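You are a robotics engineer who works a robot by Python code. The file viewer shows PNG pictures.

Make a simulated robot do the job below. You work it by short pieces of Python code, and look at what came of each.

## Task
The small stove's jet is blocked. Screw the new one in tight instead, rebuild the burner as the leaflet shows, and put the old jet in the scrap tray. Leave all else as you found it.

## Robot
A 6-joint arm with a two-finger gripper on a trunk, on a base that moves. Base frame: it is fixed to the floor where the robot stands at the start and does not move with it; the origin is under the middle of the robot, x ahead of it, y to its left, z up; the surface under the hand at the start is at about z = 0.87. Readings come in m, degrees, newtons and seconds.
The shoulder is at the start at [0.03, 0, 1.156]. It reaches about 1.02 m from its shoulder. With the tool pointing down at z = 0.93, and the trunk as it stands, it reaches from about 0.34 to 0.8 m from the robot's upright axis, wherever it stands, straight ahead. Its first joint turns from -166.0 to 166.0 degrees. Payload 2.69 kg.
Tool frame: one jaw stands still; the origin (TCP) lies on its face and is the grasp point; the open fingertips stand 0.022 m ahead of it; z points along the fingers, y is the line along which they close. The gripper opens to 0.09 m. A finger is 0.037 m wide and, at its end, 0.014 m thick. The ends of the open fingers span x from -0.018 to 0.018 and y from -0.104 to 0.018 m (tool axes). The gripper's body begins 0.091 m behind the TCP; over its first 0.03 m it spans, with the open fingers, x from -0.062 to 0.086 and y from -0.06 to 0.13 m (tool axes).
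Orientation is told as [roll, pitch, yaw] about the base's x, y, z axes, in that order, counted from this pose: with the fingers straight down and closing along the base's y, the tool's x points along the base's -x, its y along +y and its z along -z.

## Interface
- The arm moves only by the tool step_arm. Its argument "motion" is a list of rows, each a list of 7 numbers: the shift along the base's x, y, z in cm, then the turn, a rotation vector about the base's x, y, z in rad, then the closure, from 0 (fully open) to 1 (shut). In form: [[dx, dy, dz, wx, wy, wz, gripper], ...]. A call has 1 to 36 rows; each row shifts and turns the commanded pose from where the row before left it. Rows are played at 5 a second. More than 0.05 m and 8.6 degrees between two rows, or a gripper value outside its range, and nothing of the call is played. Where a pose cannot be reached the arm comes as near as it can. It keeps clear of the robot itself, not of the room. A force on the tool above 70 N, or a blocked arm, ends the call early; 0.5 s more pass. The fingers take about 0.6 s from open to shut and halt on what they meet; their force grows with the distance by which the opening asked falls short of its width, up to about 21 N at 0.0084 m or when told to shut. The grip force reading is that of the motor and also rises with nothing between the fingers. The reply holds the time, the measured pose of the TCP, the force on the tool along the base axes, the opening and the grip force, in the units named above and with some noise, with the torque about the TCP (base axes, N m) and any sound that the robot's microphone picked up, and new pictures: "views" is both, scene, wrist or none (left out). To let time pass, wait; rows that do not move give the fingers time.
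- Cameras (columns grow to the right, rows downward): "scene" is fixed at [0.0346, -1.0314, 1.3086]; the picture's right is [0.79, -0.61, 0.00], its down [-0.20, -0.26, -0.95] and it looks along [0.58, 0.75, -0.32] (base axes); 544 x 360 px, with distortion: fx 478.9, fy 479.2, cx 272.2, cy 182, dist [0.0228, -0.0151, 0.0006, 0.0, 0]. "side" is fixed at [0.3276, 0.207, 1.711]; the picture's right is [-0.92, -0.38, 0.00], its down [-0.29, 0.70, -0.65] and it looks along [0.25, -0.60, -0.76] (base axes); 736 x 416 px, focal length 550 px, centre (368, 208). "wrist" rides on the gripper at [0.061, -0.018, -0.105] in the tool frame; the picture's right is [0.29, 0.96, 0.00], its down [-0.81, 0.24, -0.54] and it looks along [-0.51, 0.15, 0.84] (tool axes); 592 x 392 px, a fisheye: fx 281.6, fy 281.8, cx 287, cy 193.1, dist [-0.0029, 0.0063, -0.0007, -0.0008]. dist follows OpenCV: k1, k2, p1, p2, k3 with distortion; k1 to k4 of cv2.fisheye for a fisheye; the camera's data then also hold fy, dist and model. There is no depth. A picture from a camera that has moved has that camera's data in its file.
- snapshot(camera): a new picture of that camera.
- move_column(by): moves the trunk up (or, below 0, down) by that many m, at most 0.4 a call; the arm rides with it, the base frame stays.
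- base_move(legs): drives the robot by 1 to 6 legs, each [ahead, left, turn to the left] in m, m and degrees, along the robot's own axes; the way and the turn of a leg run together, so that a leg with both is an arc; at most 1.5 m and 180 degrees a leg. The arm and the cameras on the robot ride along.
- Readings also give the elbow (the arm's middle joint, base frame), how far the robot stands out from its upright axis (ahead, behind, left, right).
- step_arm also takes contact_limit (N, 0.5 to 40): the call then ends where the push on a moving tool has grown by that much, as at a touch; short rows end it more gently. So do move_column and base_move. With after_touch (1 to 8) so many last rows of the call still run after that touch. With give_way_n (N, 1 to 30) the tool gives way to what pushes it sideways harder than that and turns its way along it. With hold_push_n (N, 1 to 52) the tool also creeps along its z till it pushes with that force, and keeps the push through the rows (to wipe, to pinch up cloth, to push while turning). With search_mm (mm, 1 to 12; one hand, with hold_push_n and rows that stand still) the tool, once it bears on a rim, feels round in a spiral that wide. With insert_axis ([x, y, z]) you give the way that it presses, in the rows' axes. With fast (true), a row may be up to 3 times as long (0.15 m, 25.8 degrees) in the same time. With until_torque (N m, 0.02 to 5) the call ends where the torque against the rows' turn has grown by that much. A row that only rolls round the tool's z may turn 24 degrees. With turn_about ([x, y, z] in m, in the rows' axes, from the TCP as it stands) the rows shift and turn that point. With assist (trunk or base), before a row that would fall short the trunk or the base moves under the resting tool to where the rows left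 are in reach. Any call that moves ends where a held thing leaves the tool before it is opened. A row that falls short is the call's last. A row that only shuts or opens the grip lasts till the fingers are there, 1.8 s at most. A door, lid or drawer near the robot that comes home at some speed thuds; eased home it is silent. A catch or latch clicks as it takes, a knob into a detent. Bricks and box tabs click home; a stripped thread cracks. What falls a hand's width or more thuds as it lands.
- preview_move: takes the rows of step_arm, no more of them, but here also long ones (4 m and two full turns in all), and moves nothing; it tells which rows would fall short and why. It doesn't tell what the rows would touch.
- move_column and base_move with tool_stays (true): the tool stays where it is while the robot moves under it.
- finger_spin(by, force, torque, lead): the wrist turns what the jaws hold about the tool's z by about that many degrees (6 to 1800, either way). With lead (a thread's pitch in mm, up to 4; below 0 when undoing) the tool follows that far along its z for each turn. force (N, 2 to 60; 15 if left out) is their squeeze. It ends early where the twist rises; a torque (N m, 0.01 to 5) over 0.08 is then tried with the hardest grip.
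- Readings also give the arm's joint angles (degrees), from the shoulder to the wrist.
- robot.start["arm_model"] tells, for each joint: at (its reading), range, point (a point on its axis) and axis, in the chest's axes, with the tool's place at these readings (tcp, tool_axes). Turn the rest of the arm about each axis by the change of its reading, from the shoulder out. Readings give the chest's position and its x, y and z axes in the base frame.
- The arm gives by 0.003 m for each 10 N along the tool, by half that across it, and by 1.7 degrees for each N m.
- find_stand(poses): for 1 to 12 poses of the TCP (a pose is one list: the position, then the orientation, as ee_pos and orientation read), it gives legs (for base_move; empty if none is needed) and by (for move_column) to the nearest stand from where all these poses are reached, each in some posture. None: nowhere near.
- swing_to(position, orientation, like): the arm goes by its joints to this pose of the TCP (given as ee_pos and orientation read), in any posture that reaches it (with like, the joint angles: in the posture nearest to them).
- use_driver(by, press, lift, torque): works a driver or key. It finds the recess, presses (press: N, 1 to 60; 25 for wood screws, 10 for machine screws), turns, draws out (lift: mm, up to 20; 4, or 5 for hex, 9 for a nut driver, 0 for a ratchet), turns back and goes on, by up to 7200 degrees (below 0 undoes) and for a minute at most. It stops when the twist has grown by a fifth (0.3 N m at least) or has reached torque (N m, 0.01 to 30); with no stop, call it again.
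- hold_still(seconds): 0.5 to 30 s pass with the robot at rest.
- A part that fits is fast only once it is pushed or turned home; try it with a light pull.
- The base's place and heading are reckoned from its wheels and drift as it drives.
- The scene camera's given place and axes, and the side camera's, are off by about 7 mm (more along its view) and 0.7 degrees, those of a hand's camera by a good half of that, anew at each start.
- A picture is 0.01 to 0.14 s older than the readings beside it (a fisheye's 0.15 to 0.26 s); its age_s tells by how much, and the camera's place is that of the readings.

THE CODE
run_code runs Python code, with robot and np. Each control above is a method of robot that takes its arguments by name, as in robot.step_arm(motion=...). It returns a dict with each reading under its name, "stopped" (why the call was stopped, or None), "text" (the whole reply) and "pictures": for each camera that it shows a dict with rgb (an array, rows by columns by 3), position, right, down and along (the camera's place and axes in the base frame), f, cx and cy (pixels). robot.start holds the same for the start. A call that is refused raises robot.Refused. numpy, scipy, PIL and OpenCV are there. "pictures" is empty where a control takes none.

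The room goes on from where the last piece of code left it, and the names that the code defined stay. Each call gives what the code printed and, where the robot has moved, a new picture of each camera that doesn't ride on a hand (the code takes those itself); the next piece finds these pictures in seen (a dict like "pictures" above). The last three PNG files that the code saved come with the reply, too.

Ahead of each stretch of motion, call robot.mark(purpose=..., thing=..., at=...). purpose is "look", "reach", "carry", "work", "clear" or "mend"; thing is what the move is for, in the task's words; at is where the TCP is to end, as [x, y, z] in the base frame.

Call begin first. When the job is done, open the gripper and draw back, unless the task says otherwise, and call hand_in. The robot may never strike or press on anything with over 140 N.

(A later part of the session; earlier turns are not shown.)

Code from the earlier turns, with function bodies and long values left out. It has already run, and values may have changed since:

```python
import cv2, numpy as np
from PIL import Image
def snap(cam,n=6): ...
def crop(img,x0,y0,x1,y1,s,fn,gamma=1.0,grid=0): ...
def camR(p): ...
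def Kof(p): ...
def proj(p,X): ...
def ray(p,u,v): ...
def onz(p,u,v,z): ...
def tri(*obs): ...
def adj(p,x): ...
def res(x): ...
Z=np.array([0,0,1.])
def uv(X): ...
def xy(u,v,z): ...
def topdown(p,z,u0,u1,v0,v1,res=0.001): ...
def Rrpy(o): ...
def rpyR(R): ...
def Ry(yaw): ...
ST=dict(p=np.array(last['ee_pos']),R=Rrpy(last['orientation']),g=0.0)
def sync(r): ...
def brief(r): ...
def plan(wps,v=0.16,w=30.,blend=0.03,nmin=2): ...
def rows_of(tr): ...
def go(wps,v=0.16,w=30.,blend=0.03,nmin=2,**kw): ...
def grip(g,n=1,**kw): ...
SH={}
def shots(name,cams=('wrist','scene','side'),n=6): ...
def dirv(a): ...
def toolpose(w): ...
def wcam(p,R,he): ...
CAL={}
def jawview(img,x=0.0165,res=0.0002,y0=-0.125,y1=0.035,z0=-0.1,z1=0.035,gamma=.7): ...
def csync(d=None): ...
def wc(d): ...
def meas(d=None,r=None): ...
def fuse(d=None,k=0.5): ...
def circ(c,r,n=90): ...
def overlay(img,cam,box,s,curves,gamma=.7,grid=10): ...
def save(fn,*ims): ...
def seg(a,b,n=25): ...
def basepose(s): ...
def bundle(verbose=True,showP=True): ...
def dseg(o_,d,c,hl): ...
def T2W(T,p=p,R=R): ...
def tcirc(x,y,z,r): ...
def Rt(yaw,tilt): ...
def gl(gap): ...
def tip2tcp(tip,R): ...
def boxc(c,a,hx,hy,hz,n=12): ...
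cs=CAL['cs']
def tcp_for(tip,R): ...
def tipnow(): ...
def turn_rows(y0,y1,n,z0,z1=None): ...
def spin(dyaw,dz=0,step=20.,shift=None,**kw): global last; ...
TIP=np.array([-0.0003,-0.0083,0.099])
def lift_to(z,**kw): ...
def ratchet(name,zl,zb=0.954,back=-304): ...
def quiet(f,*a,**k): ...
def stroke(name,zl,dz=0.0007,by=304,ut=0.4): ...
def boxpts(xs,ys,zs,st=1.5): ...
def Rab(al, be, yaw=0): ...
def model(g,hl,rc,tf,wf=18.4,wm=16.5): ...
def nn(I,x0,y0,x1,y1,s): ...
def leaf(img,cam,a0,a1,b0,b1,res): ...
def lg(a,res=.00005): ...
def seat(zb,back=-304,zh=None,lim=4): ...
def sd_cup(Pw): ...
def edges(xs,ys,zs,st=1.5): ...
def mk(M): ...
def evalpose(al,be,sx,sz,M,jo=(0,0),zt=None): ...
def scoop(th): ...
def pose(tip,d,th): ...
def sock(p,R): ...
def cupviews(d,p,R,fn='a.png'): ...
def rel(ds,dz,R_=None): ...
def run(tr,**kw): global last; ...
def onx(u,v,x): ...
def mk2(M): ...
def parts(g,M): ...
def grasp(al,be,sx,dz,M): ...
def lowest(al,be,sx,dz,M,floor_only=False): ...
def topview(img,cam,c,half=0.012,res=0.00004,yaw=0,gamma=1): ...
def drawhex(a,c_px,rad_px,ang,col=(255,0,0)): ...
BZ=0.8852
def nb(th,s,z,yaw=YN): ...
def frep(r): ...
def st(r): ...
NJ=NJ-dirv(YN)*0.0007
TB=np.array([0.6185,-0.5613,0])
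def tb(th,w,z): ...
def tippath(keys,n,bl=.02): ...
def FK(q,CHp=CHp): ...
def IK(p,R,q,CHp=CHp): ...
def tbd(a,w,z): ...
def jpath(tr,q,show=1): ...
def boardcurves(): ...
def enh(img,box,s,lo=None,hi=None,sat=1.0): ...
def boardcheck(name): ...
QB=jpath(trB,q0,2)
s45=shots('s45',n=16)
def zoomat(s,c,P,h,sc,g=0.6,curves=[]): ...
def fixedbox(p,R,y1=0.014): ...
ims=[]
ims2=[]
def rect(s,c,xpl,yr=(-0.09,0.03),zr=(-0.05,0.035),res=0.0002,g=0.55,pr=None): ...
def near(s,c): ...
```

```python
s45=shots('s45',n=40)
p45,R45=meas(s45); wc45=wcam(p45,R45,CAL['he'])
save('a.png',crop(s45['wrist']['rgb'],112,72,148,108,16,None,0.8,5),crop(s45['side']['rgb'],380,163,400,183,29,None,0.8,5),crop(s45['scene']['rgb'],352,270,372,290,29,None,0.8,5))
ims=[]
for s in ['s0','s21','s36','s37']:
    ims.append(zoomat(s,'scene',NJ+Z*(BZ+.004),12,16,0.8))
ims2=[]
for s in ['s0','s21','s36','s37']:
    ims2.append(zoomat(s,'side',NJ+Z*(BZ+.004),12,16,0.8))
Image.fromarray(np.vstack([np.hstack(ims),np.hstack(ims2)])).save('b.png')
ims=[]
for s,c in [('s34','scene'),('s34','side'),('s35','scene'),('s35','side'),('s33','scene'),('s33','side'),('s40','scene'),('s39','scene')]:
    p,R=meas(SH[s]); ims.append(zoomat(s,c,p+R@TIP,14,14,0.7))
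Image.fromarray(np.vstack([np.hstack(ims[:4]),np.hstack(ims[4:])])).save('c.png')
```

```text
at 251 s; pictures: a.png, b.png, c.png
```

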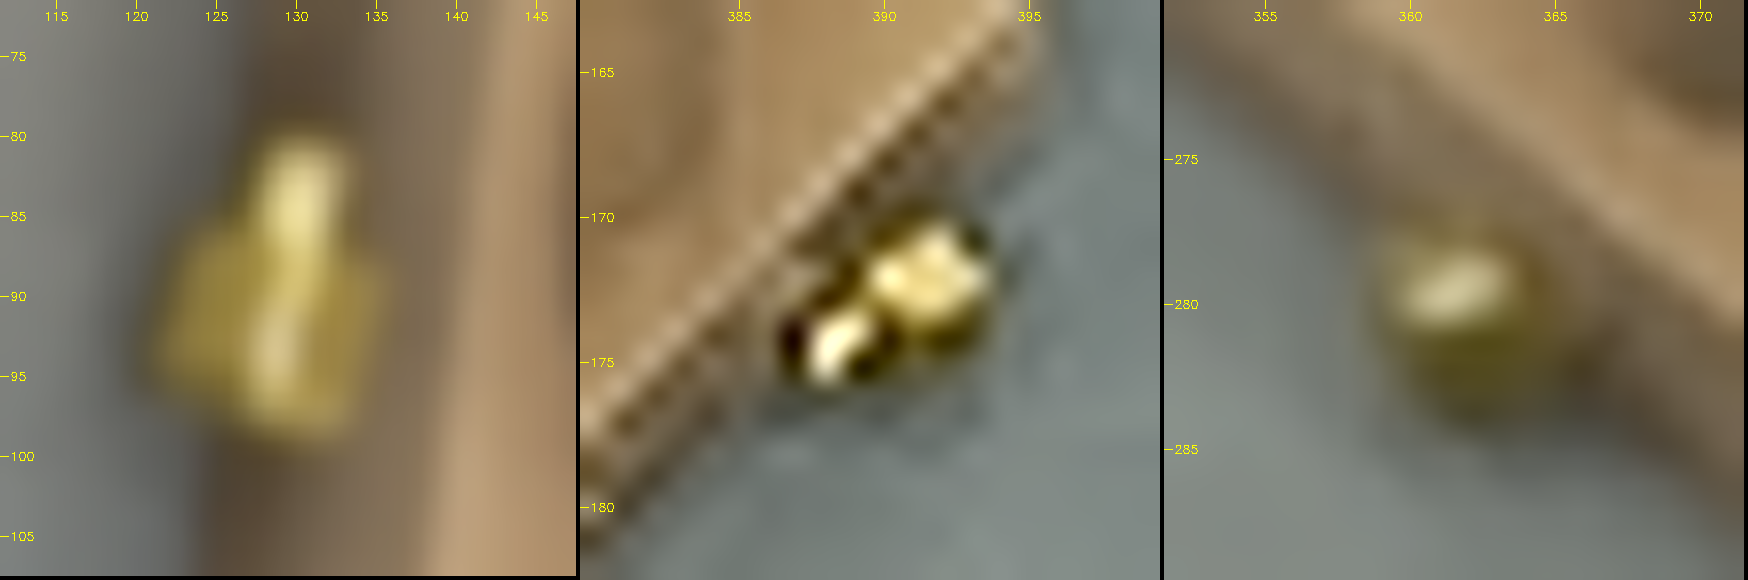

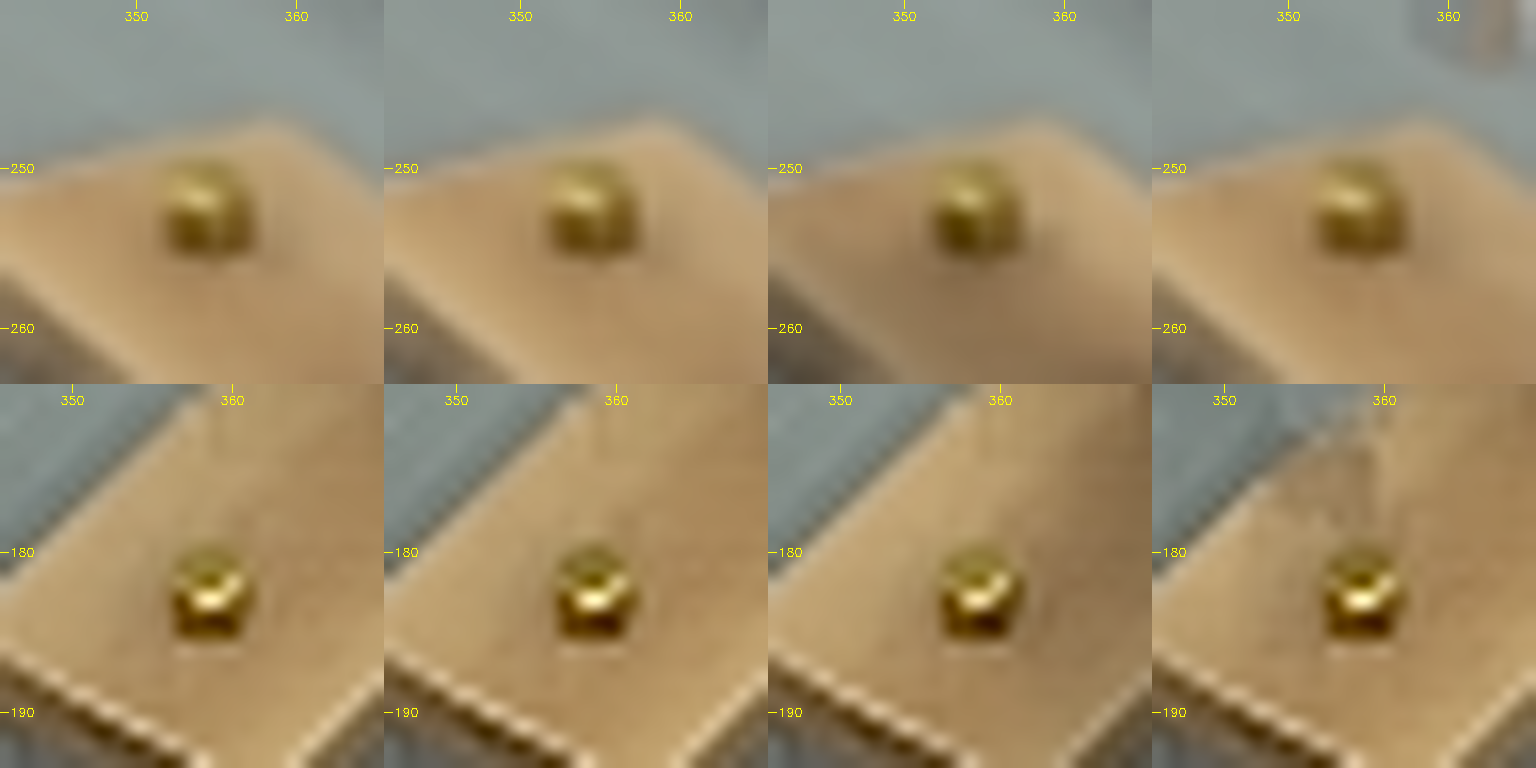

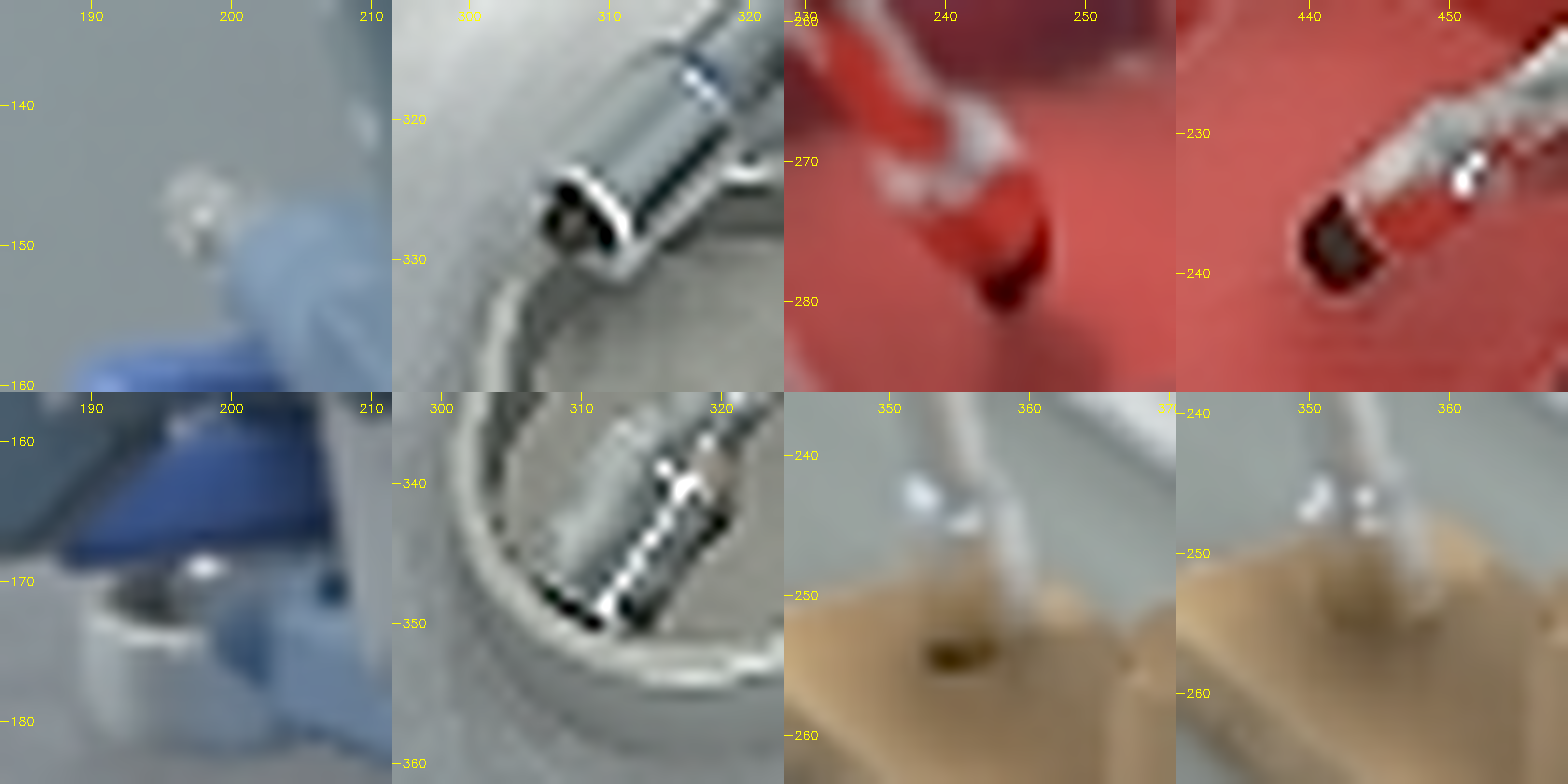

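```python
for nm,w_,s_,c_ in [('tip',(130.8,80.2),(387.2,175.0),None),('headtop',(126.6,97.3),(393.2,171.2),(362.6,281.3))]:
    for z in (0.8745,0.876):
        a=onz(wc45,*w_,z); b=onz(cs['side'],*s_,z)
        print(nm,z,uv(a),uv(b),None if c_ is None else uv(onz(cs['scene'],*c_,z)),'range',np.linalg.norm(a-wc45['position']))
def jetcurves(c,a,af=.009,hh=.008,L=.0135,rs=.0027,roll=0):
    # c: centre of the head's top face; a: unit axis head->tip
    a=np.array(a)/np.linalg.norm(a); e1=np.cross(Z,a); e1=e1/np.linalg.norm(e1) if np.linalg.norm(e1)>1e-3 else np.array([1.,0,0]); e2=np.cross(a,e1)
    t=np.radians(roll+60*np.arange(7)); H=[c+af/np.sqrt(3)*(np.cos(x)*e1+np.sin(x)*e2) for x in t]
    def sg(A,B,n=7): return np.linspace(A,B,n)
    head=np.vstack([sg(H[i],H[i+1]) for i in range(6)]+[sg(H[i]+a*hh,H[i+1]+a*hh) for i in range(6)]+[sg(H[i],H[i]+a*hh) for i in range(6)])
    t=np.linspace(0,2*np.pi,24); S=np.array([c+rs*(np.cos(x)*e1+np.sin(x)*e2) for x in t])
    return [head,np.vstack([S+a*hh,S+a*L])]
# board's foot and top edge
cv=[np.vstack([seg(xy(.7085,-.434,z),xy(.7085,-.314,z)) for z in (BZ,0.872)])]
JH=xy(0.6985,-0.407,0.8755); JA=dirv(76.3-18)
def jview(s,wc,JH,JA,extra=[],**kw):
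    out=[]
    for cam,c,h in ((wc,'wrist',18),(cs['side'],'side',10),(cs['scene'],'scene',10)):
        q=proj(cam,JH+JA*.006)[0].round().astype(int)
        out.append(overlay(s[c]['rgb'],cam,(q[0]-h,q[1]-h,q[0]+h,q[1]+h),270//h,jetcurves(JH,JA,**kw)+extra,0.8,5))
    return out
save('a.png',*jview(s45,wc45,JH,JA,cv))
```

```text
tip 0.8745 [ 0.7104 -0.3996  0.8745] [ 0.7065 -0.4008  0.8745] None range 0.22947007976894657
tip 0.876 [ 0.7073 -0.3988  0.876 ] [ 0.7057 -0.3996  0.876 ] None range 0.22588777201872925
headtop 0.8745 [ 0.7063 -0.4123  0.8745] [ 0.7026 -0.4175  0.8745] [ 0.7041 -0.4064  0.8745] range 0.2288101655167905
headtop 0.876 [ 0.7032 -0.4113  0.876 ] [ 0.7018 -0.4163  0.876 ] [ 0.7026 -0.4084  0.876 ] range 0.22523815983271778
at 251 s; pictures: a.png
```

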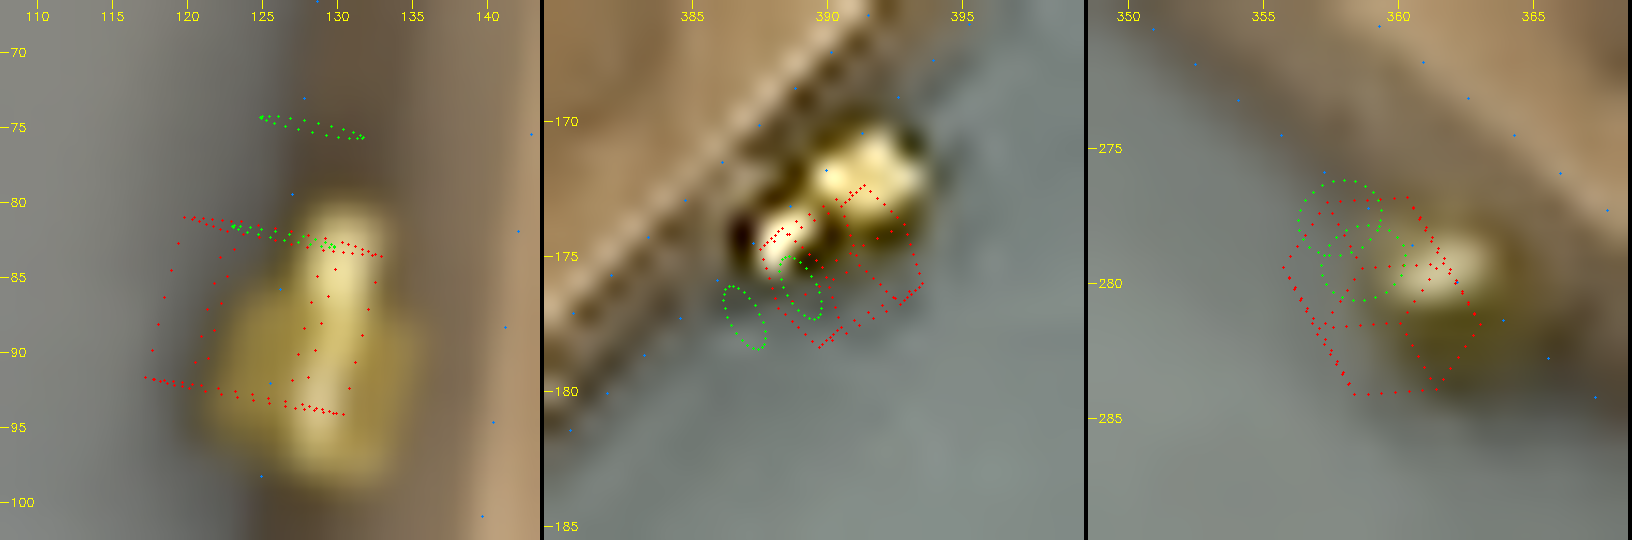

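```python
X,res=tri((wc45,130.8,80.2),(cs['side'],387.2,175.0)); print('tip',uv(X),res)
X,res=tri((wc45,126.6,97.3),(cs['side'],393.0,171.4),(cs['scene'],362.6,281.3)); print('head',uv(X),res)
# board's near corner foot
X,res=tri((cs['scene'],374.6,290.0),(cs['side'],395.4,165.8)); print('board foot',uv(X),res)
X,res=tri((cs['scene'],336.6,258.6),(cs['side'],361.8,199.3)); print('board foot2',uv(X),res)
X,res=tri((cs['scene'],374.6,283.6),(cs['side'],395.6,162.0)); print('board top',uv(X),res)
X,res=tri((cs['scene'],336.6,252.3),(cs['side'],361.9,195.6)); print('board top2',uv(X),res)
for q in [(861,824),(1000,620),(1080,500),(1160,385),(1240,250)]:
    print('edge',uv(onz(cs['side'],q[0]/2,q[1]/2,0.873)))
JH=xy(0.7015,-0.4115,0.8782); JA=dirv(76.3-14)
save('a.png',*jview(s45,wc45,JH,JA,cv))
save('b.png',crop(s45['wrist']['rgb'],100,0,230,160,6,None,0.8,10),crop(SH['s0']['side']['rgb'],380,150,680,416,3.5,None,0.8,20))
```

```text
tip [ 0.705  -0.3984  0.8772] [array([0.1, 0.2]), array([0. , 0.1])]
head [ 0.7001 -0.4116  0.8784] [array([0.9, 1.8]), array([-0.3,  0.6]), array([-0.1, -0. ])]
board foot [ 0.7085 -0.4349  0.8728] [array([ 0.1, -0.1]), array([0.1, 0.1])]
board foot2 [ 0.7093 -0.3152  0.8723] [array([ 0.3, -0.2]), array([0.2, 0.3])]
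board top [ 0.7081 -0.4344  0.8847] [array([ 0.2, -0.1]), array([0.1, 0.2])]
board top2 [ 0.7088 -0.3146  0.8849] [array([ 0.1, -0.1]), array([0.1, 0.2])]
edge [ 0.3678 -0.0294  0.873 ]
edge [ 0.3641 -0.2511  0.873 ]
edge [ 0.3627 -0.4115  0.873 ]
edge [ 0.3584 -0.596   0.873 ]
edge [ 0.3652 -0.8517  0.873 ]
at 251 s; pictures: a.png, b.png
```

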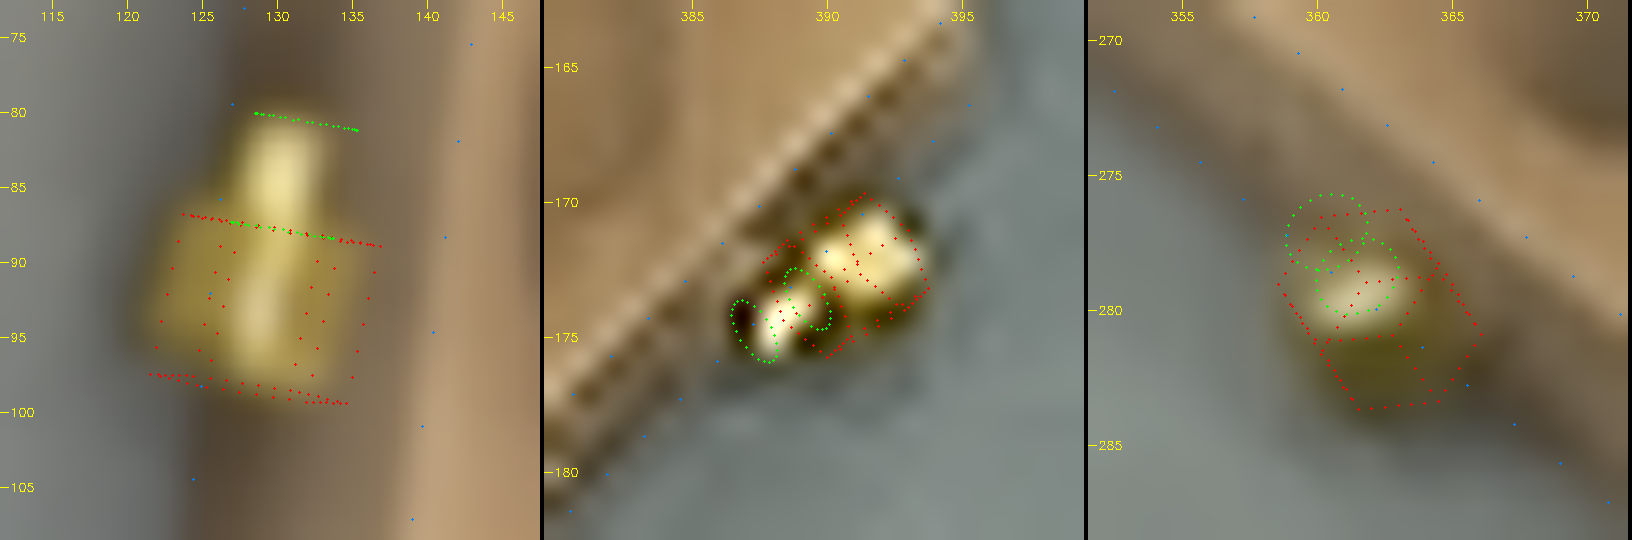

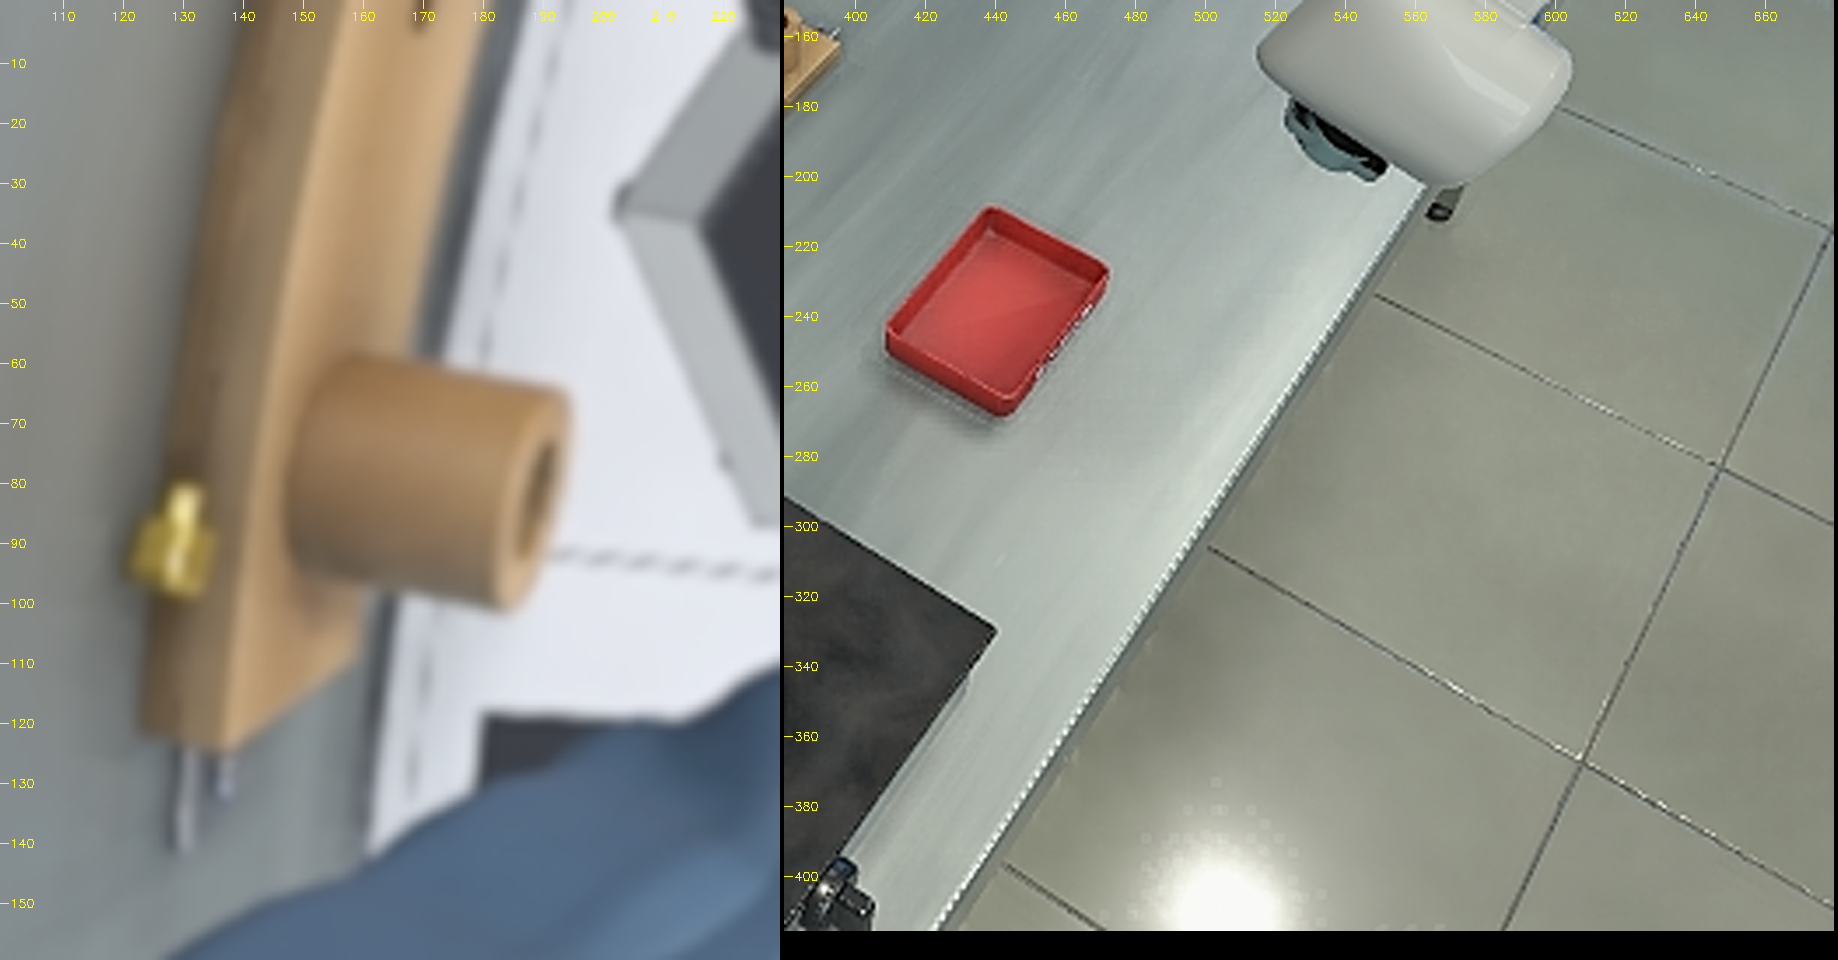

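```python
def rectx(s,c,ypl,xr=(-0.1,0.1),zr=(-0.2,0.035),res=0.0005,g=0.6):
    d=SH[s]; p,R=meas(d)
    xs=np.arange(xr[0],xr[1],res); zs=np.arange(zr[0],zr[1],res); X,Zz=np.meshgrid(xs,zs)
    P=np.stack([X.ravel(),np.full(X.size,ypl),Zz.ravel()],1)@R.T+p
    cam=cs[c]
    q=proj(cam,P).astype(np.float32); a=cv2.remap(d[c]['rgb'],q[:,0].reshape(X.shape),q[:,1].reshape(X.shape),cv2.INTER_CUBIC)
    a=np.ascontiguousarray((255*(a/255.)**g).astype(np.uint8))
    for x in np.arange(np.ceil(xr[0]*50)/50,xr[1],0.02):
        for z in np.arange(np.ceil(zr[0]*50)/50,zr[1],0.02):
            cv2.circle(a,(int((x-xr[0])/res),int((z-zr[0])/res)),3 if abs(x)<1e-6 and abs(z)<1e-6 else 1,(255,0,0),-1)
    v=R.T@(cam['position']-p); v/=np.linalg.norm(v)
    cv2.putText(a,'%s %s y%.0f view %s'%(s,c,ypl*1000,np.round(v,2)),(2,14),0,.45,(255,255,0),1)
    return a
save('a.png',rectx('s30','scene',-0.04),rectx('s24','scene',-0.04),rectx('s26','scene',0.01),rectx('s45','side',0.0))
save('b.png',rectx('s30','side',0.0),rectx('s34','side',0.0),rectx('s36','scene',-0.02),rectx('s33','side',0.0))
save('c.png',rect('s37','scene',-0.02,(-0.09,0.16),(-0.22,0.035),0.0004),rect('s41','scene',-0.02,(-0.09,0.16),(-0.22,0.035),0.0004))
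```

```text
at 251 s; pictures: a.png, b.png, c.png
```

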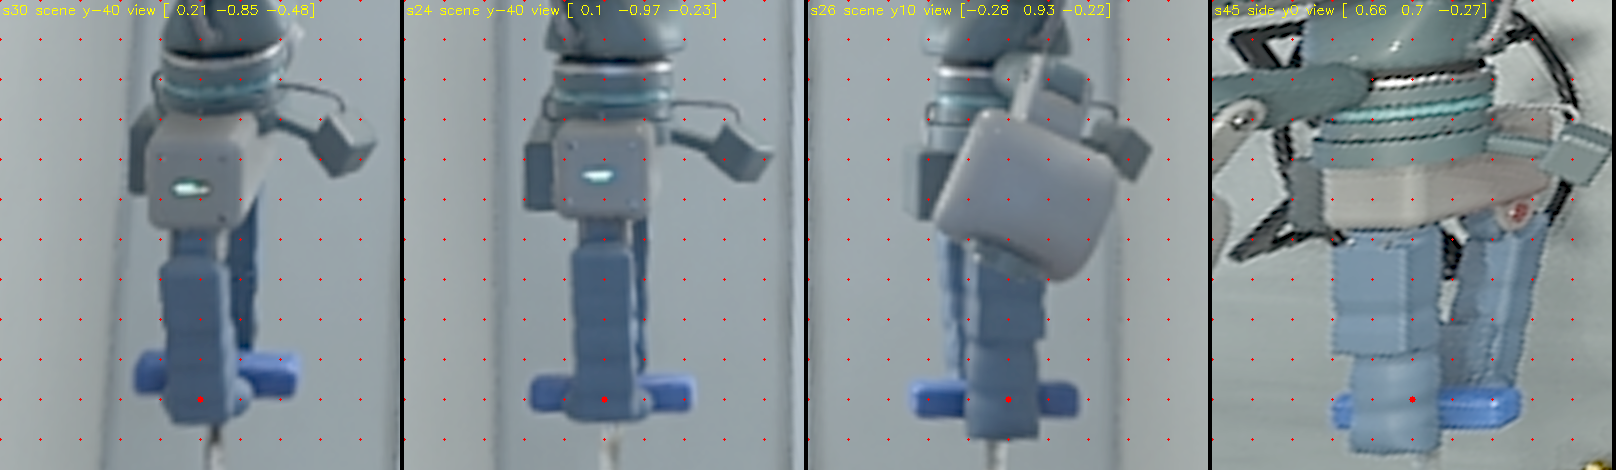

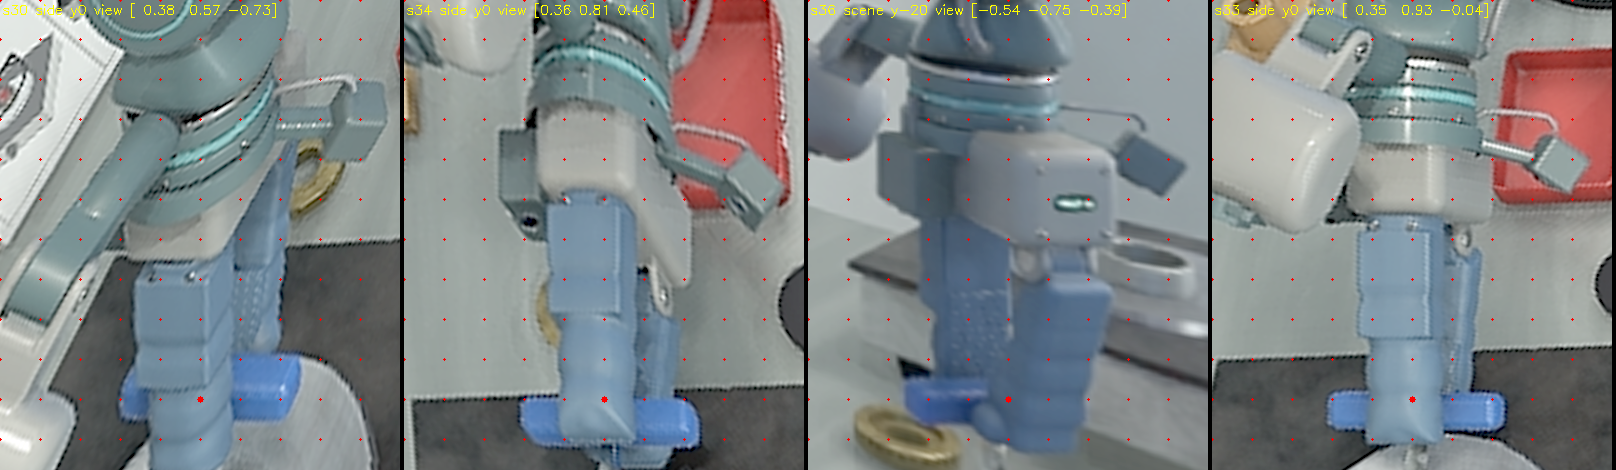

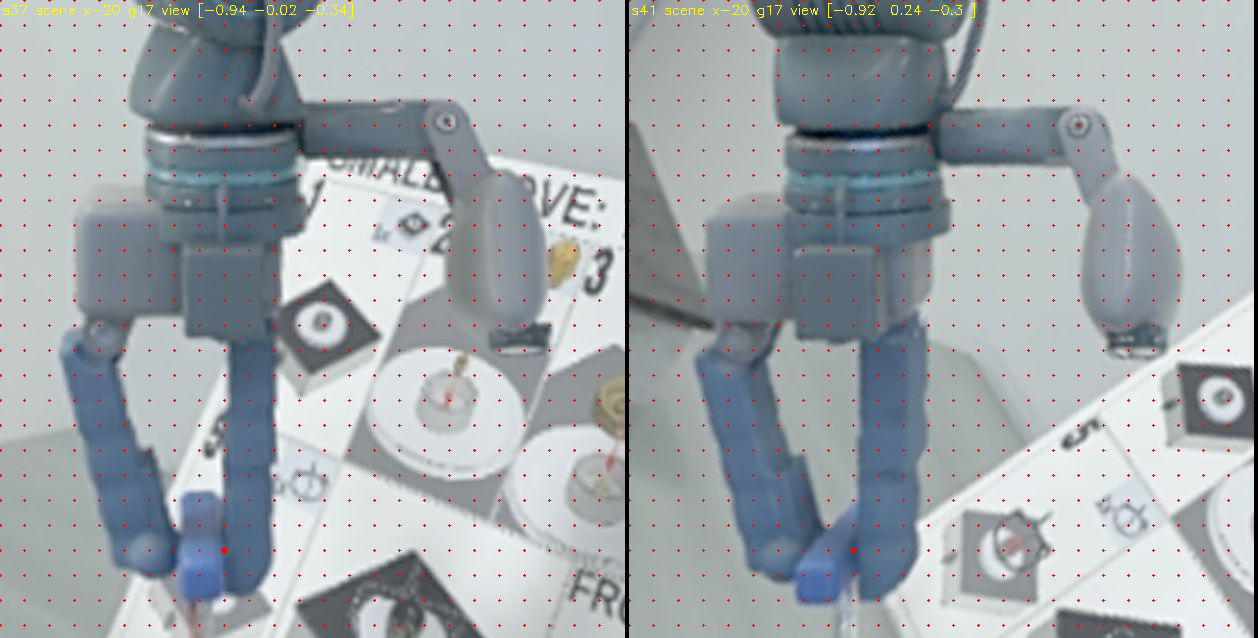

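```python
fuse(s45,0.7)
t0=tipnow(); q0=IK(ST['p'],ST['R'],QB[-1])[0]
keys=[(t0,-11,93),(np.array([0.606,-0.557,0.975]),2,55),(TB+Z*0.945,11,12),(TB+Z*0.925,12,0)]
tr=tippath(keys,17,bl=.04); QC=jpath(tr,q0,2)
pv=robot.preview_move(motion=rows_of(tr))['text']; print(pv)
assert 'every row is in reach' in pv
robot.mark(purpose='mend',thing='socket driver back to its holder, to free the fingers for the fallen jet',at=[float(x) for x in tr[-1][0]])
r=run(tr)
s46=shots('s46',n=12); fuse(s46,0.6); p,R=ST['p'],ST['R']; print((tipnow()-TB)*1000)
save('a.png',zoomat('s46','scene',TB+Z*.925,20,18,0.7,sock(p,R)+boardcurves()),zoomat('s46','side',TB+Z*.925,20,18,0.7,sock(p,R)+boardcurves()))
```

```text
   meas [ 0.4955 -0.536   0.9957] [  92.6863   -0.0237 -101.1741] diff mm [ 0.8235 -0.5387  2.4053]
0 [ 55.  54. 124. 135.  90. -89.] e0.0 tip uv [ 0.708  -0.3991  0.9907] r-RT 10.7 z 105.5 tilt 91.1 d -10.3
2 [ 56.  46. 124. 129.  73. -82.] e0.0 tip uv [ 0.7118 -0.3986  0.9859] r-RT 6.8 z 100.7 tilt 80.1 d -6.6
4 [ 55.  39. 119. 117.  56. -69.] e0.0 tip uv [ 0.7161 -0.3981  0.9806] r-RT 2.5 z 95.4 tilt 67.9 d -2.4
6 [ 53.  35. 112.  98.  43. -50.] e0.0 tip uv [ 0.7204 -0.3978  0.9746] r-RT -1.7 z 89.4 tilt 55.6 d 1.5
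8 [ 49.  34. 103.  71.  36. -22.] e0.0 tip uv [ 0.7243 -0.398   0.9668] r-RT -5.6 z 81.6 tilt 43.3 d 4.4
10 [45. 37. 93. 42. 38.  7.] e0.0 tip uv [ 0.728  -0.3983  0.9583] r-RT -9.4 z 73.1 tilt 31.0 d 7.0
12 [40. 41. 80. 20. 48. 28.] e0.0 tip uv [ 0.7316 -0.3986  0.9493] r-RT -13.0 z 64.1 tilt 18.7 d 9.5
14 [36. 49. 66.  6. 61. 40.] e0.0 tip uv [ 0.7338 -0.3988  0.9358] r-RT -15.2 z 50.6 tilt 6.5 d 11.4
16 [33. 54. 58.  0. 68. 44.] e0.0 tip uv [ 0.7338 -0.3988  0.925 ] r-RT -15.2 z 39.8 tilt 0.0 d 0.0
every row is in reach
t 255.4 pos [0.6293, -0.5601, 1.0224] ori [0.3, 0.1, -78.1] F [0.0, 0.6, -0.7] T [0.03, -0.03, 0.03] gap 0.0173 gf 20.9 J [33.3, 53.6, 0.0, 58.0, 0.3, 68.2, 44.4] stop None
   > joints allow a turn about the tool's z of: [120.0, -210.0]
   cmd [ 0.6266 -0.5593  1.024 ] [  0.   0. -78.] err mm [ 2.7437 -0.8191 -1.6   ]
   meas [ 0.629  -0.5599  1.0225] [  0.2625   0.1276 -78.0208] diff mm [ 2.4233 -0.5875 -1.494 ]
[  1.6923  -0.1648 924.0809]
at 255 s; pictures: scene, side, a.png
```

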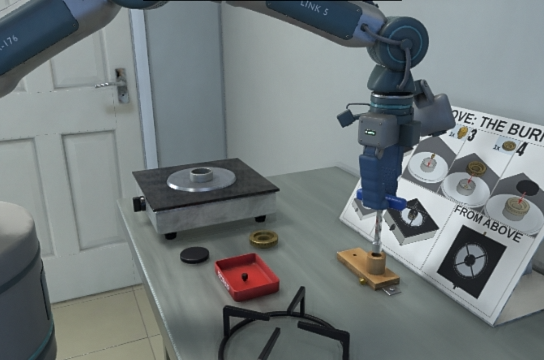

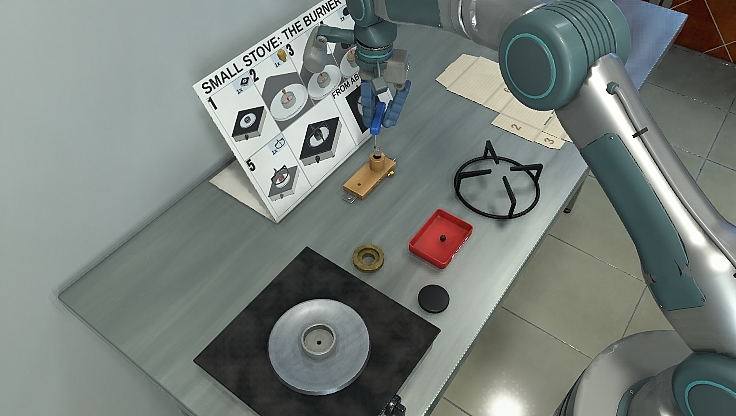

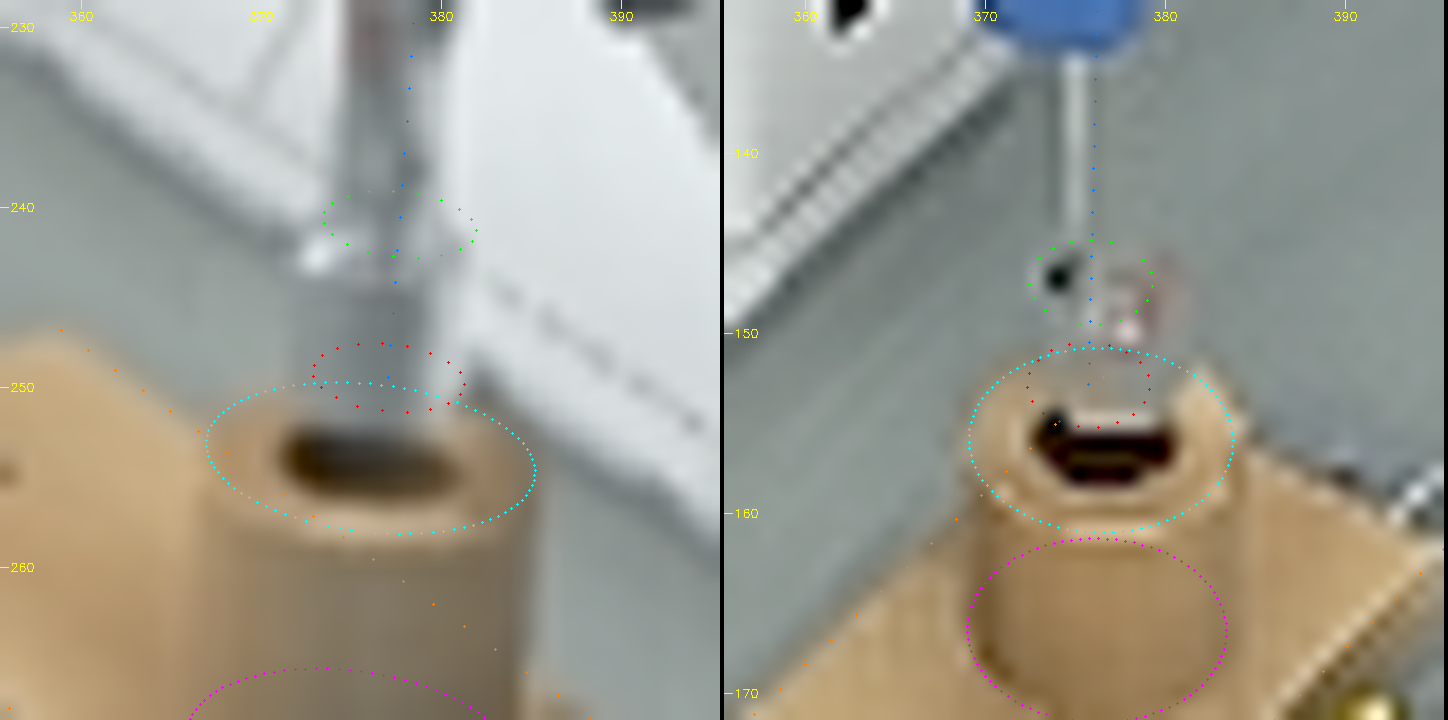

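```python
pT=ST['p']+[-0.0004,0,0]; pT[2]=0.9815
robot.mark(purpose='mend',thing='socket driver into its holder',at=[float(x) for x in pT])
r=go([(pT,None,None)],v=0.03,contact_limit=4)
p,R=meas(); print(p,p+R@TIP)
```

```text
t 256.8 pos [0.6268, -0.5587, 1.0154] ori [0.4, 0.0, -78.1] F [0.4, 0.7, 0.2] T [-0.02, -0.05, -0.02] gap 0.0173 gf 20.7 J [33.2, 53.8, 0.0, 58.8, 0.3, 67.1, 44.4] stop stopped in row 5: the force on the tool changed by as much as was asked; the commanded pose now lies on the row's line, as far along as the tool got
   > joints allow a turn about the tool's z of: [120.0, -210.0]
   > stopped in row 5: the force on the tool changed by as much as was asked; the commanded pose now lies on the row's line, as far along as the tool got
   cmd [ 0.6276 -0.5596  0.9815] [  0.1575   0.0766 -78.0125] err mm [-0.8102  0.9334 33.9   ]
   stopped at [ 0.6279 -0.5596  1.0157]
[ 0.6278 -0.5589  1.0157] [ 0.6203 -0.5606  0.9167]
at 257 s; pictures: scene, side
```

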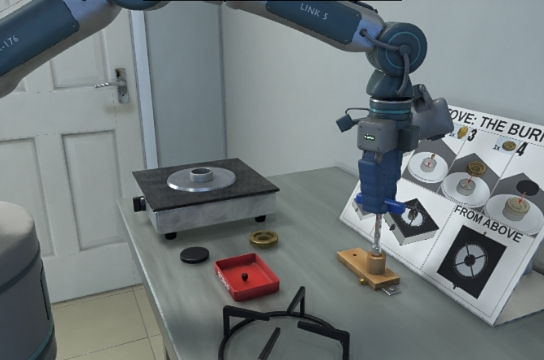

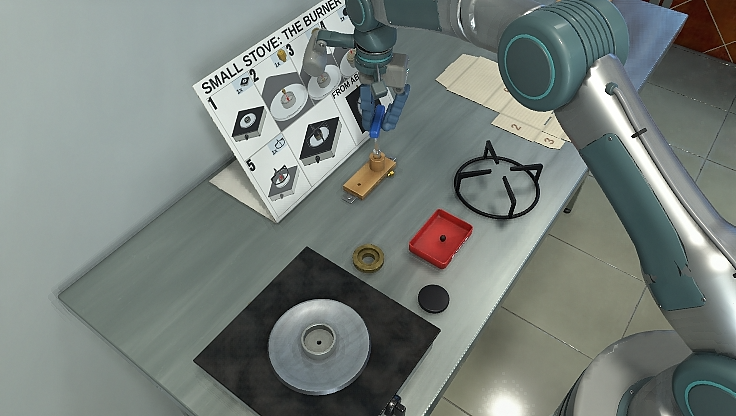

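```python
s47=shots('s47',n=20); p,R=meas(s47)
save('a.png',zoomat('s47','scene',TB+Z*.92,14,26,0.7,sock(p,R)+[circ(TB+Z*.9162,.0085)]),zoomat('s47','side',TB+Z*.92,14,26,0.7,sock(p,R)+[circ(TB+Z*.9162,.0085)]))
save('b.png',zoomat('s45','scene',TB+Z*.92,14,26,0.7,[circ(TB+Z*.9162,.0085)]),zoomat('s45','side',TB+Z*.92,14,26,0.7,[circ(TB+Z*.9162,.0085)]))
save('c.png',enh(s47['scene']['rgb'],(362,238,390,266),26,30,210,1.5),enh(s47['side']['rgb'],(362,140,390,168),26,30,210,1.5))
```

```text
at 257 s; pictures: a.png, b.png, c.png
```

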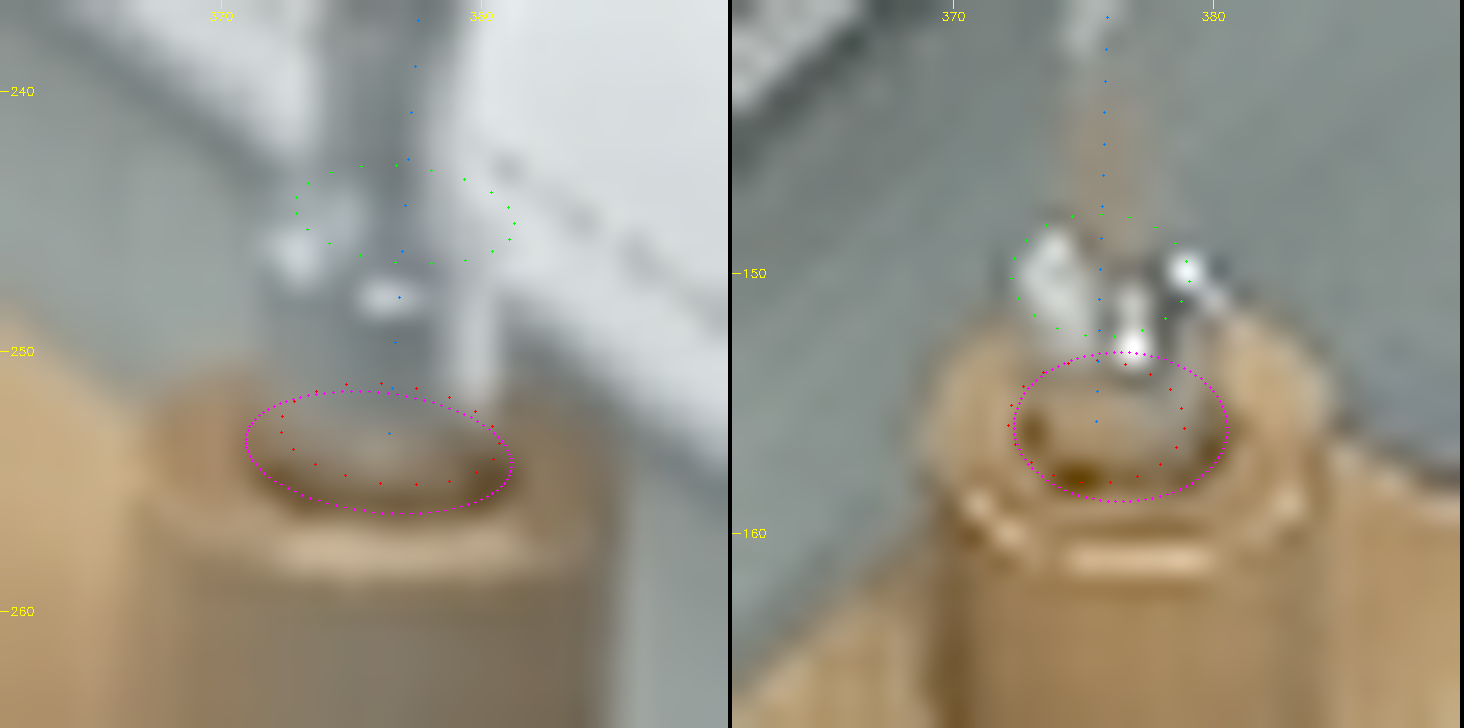

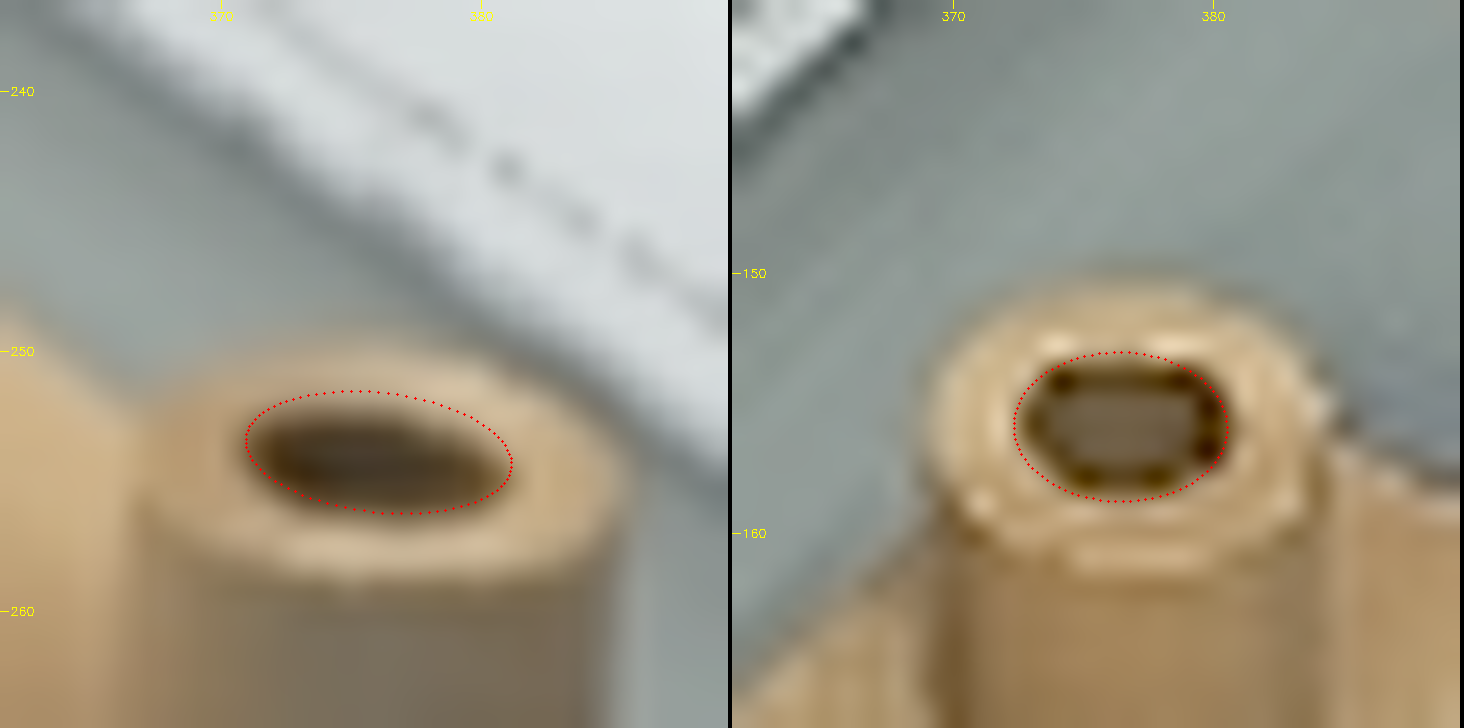

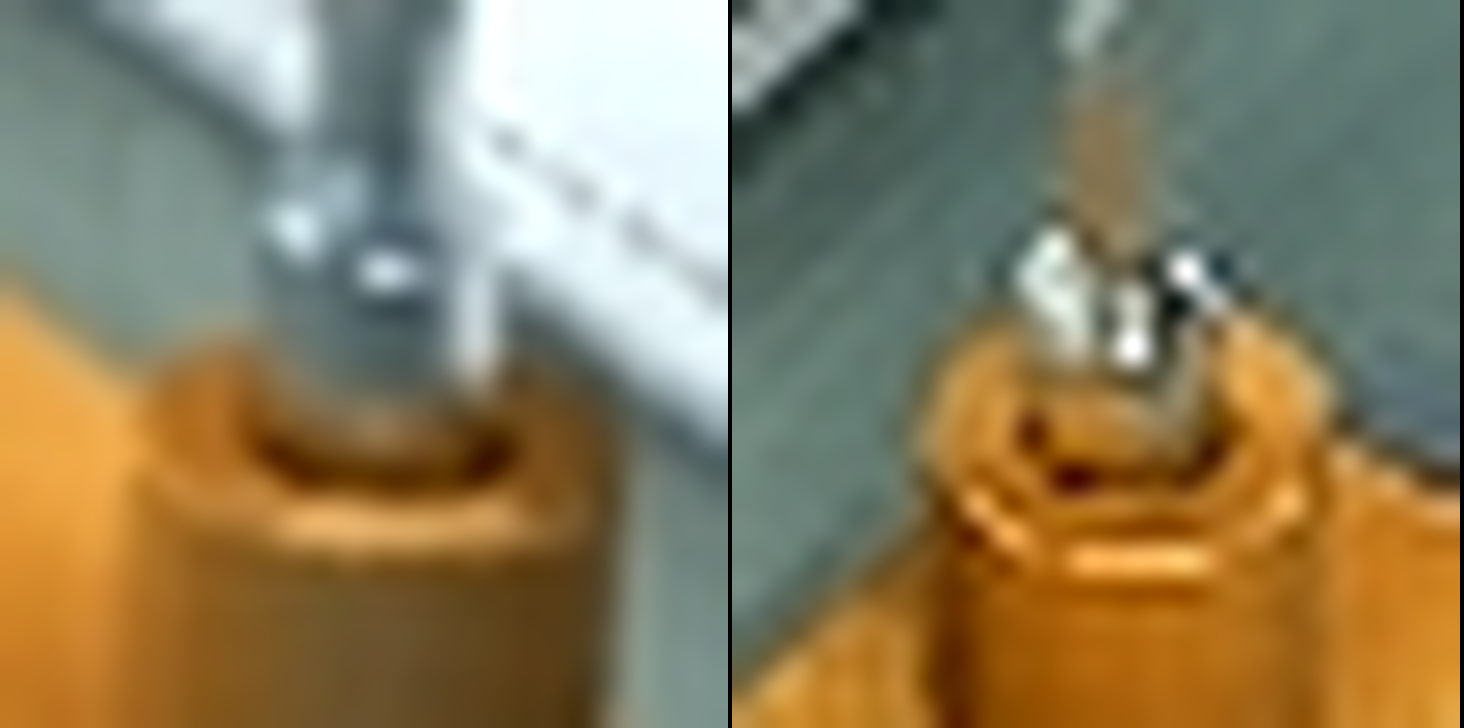

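```python
p1=ST['p']+[-0.0008,-0.0006,0.0002]; pT=p1.copy(); pT[2]=0.9815
tr=[(p1,ST['R'],1.0)]+[(p1+(pT-p1)*a,ST['R'],1.0) for a in (0.04,0.12,0.25,0.4,0.55,0.7,0.82,0.92,1.0)]
r=run(tr,contact_limit=5)
p,R=meas(); print(p,p+R@TIP)
```

```text
t 258.2 pos [0.6259, -0.5591, 1.0152] ori [0.3, 0.0, -78.1] F [-0.1, 0.4, -0.1] T [-0.01, -0.03, -0.01] gap 0.0173 gf 20.7 J [33.4, 53.6, 0.0, 59.1, 0.3, 67.0, 44.3] stop stopped in row 4: the force on the tool changed by as much as was asked; the commanded pose now lies on the row's line, as far along as the tool got
   > joints allow a turn about the tool's z of: [120.0, -210.0]
   > stopped in row 4: the force on the tool changed by as much as was asked; the commanded pose now lies on the row's line, as far along as the tool got
   cmd [ 0.6271 -0.5602  0.9815] [  0.1575   0.0766 -78.0125] err mm [-1.2392  1.1334 33.7   ]
   stopped at [ 0.6279 -0.5596  1.0154]
[ 0.6263 -0.5598  1.0155] [ 0.6188 -0.5616  0.9164]
at 258 s; pictures: scene, side
```

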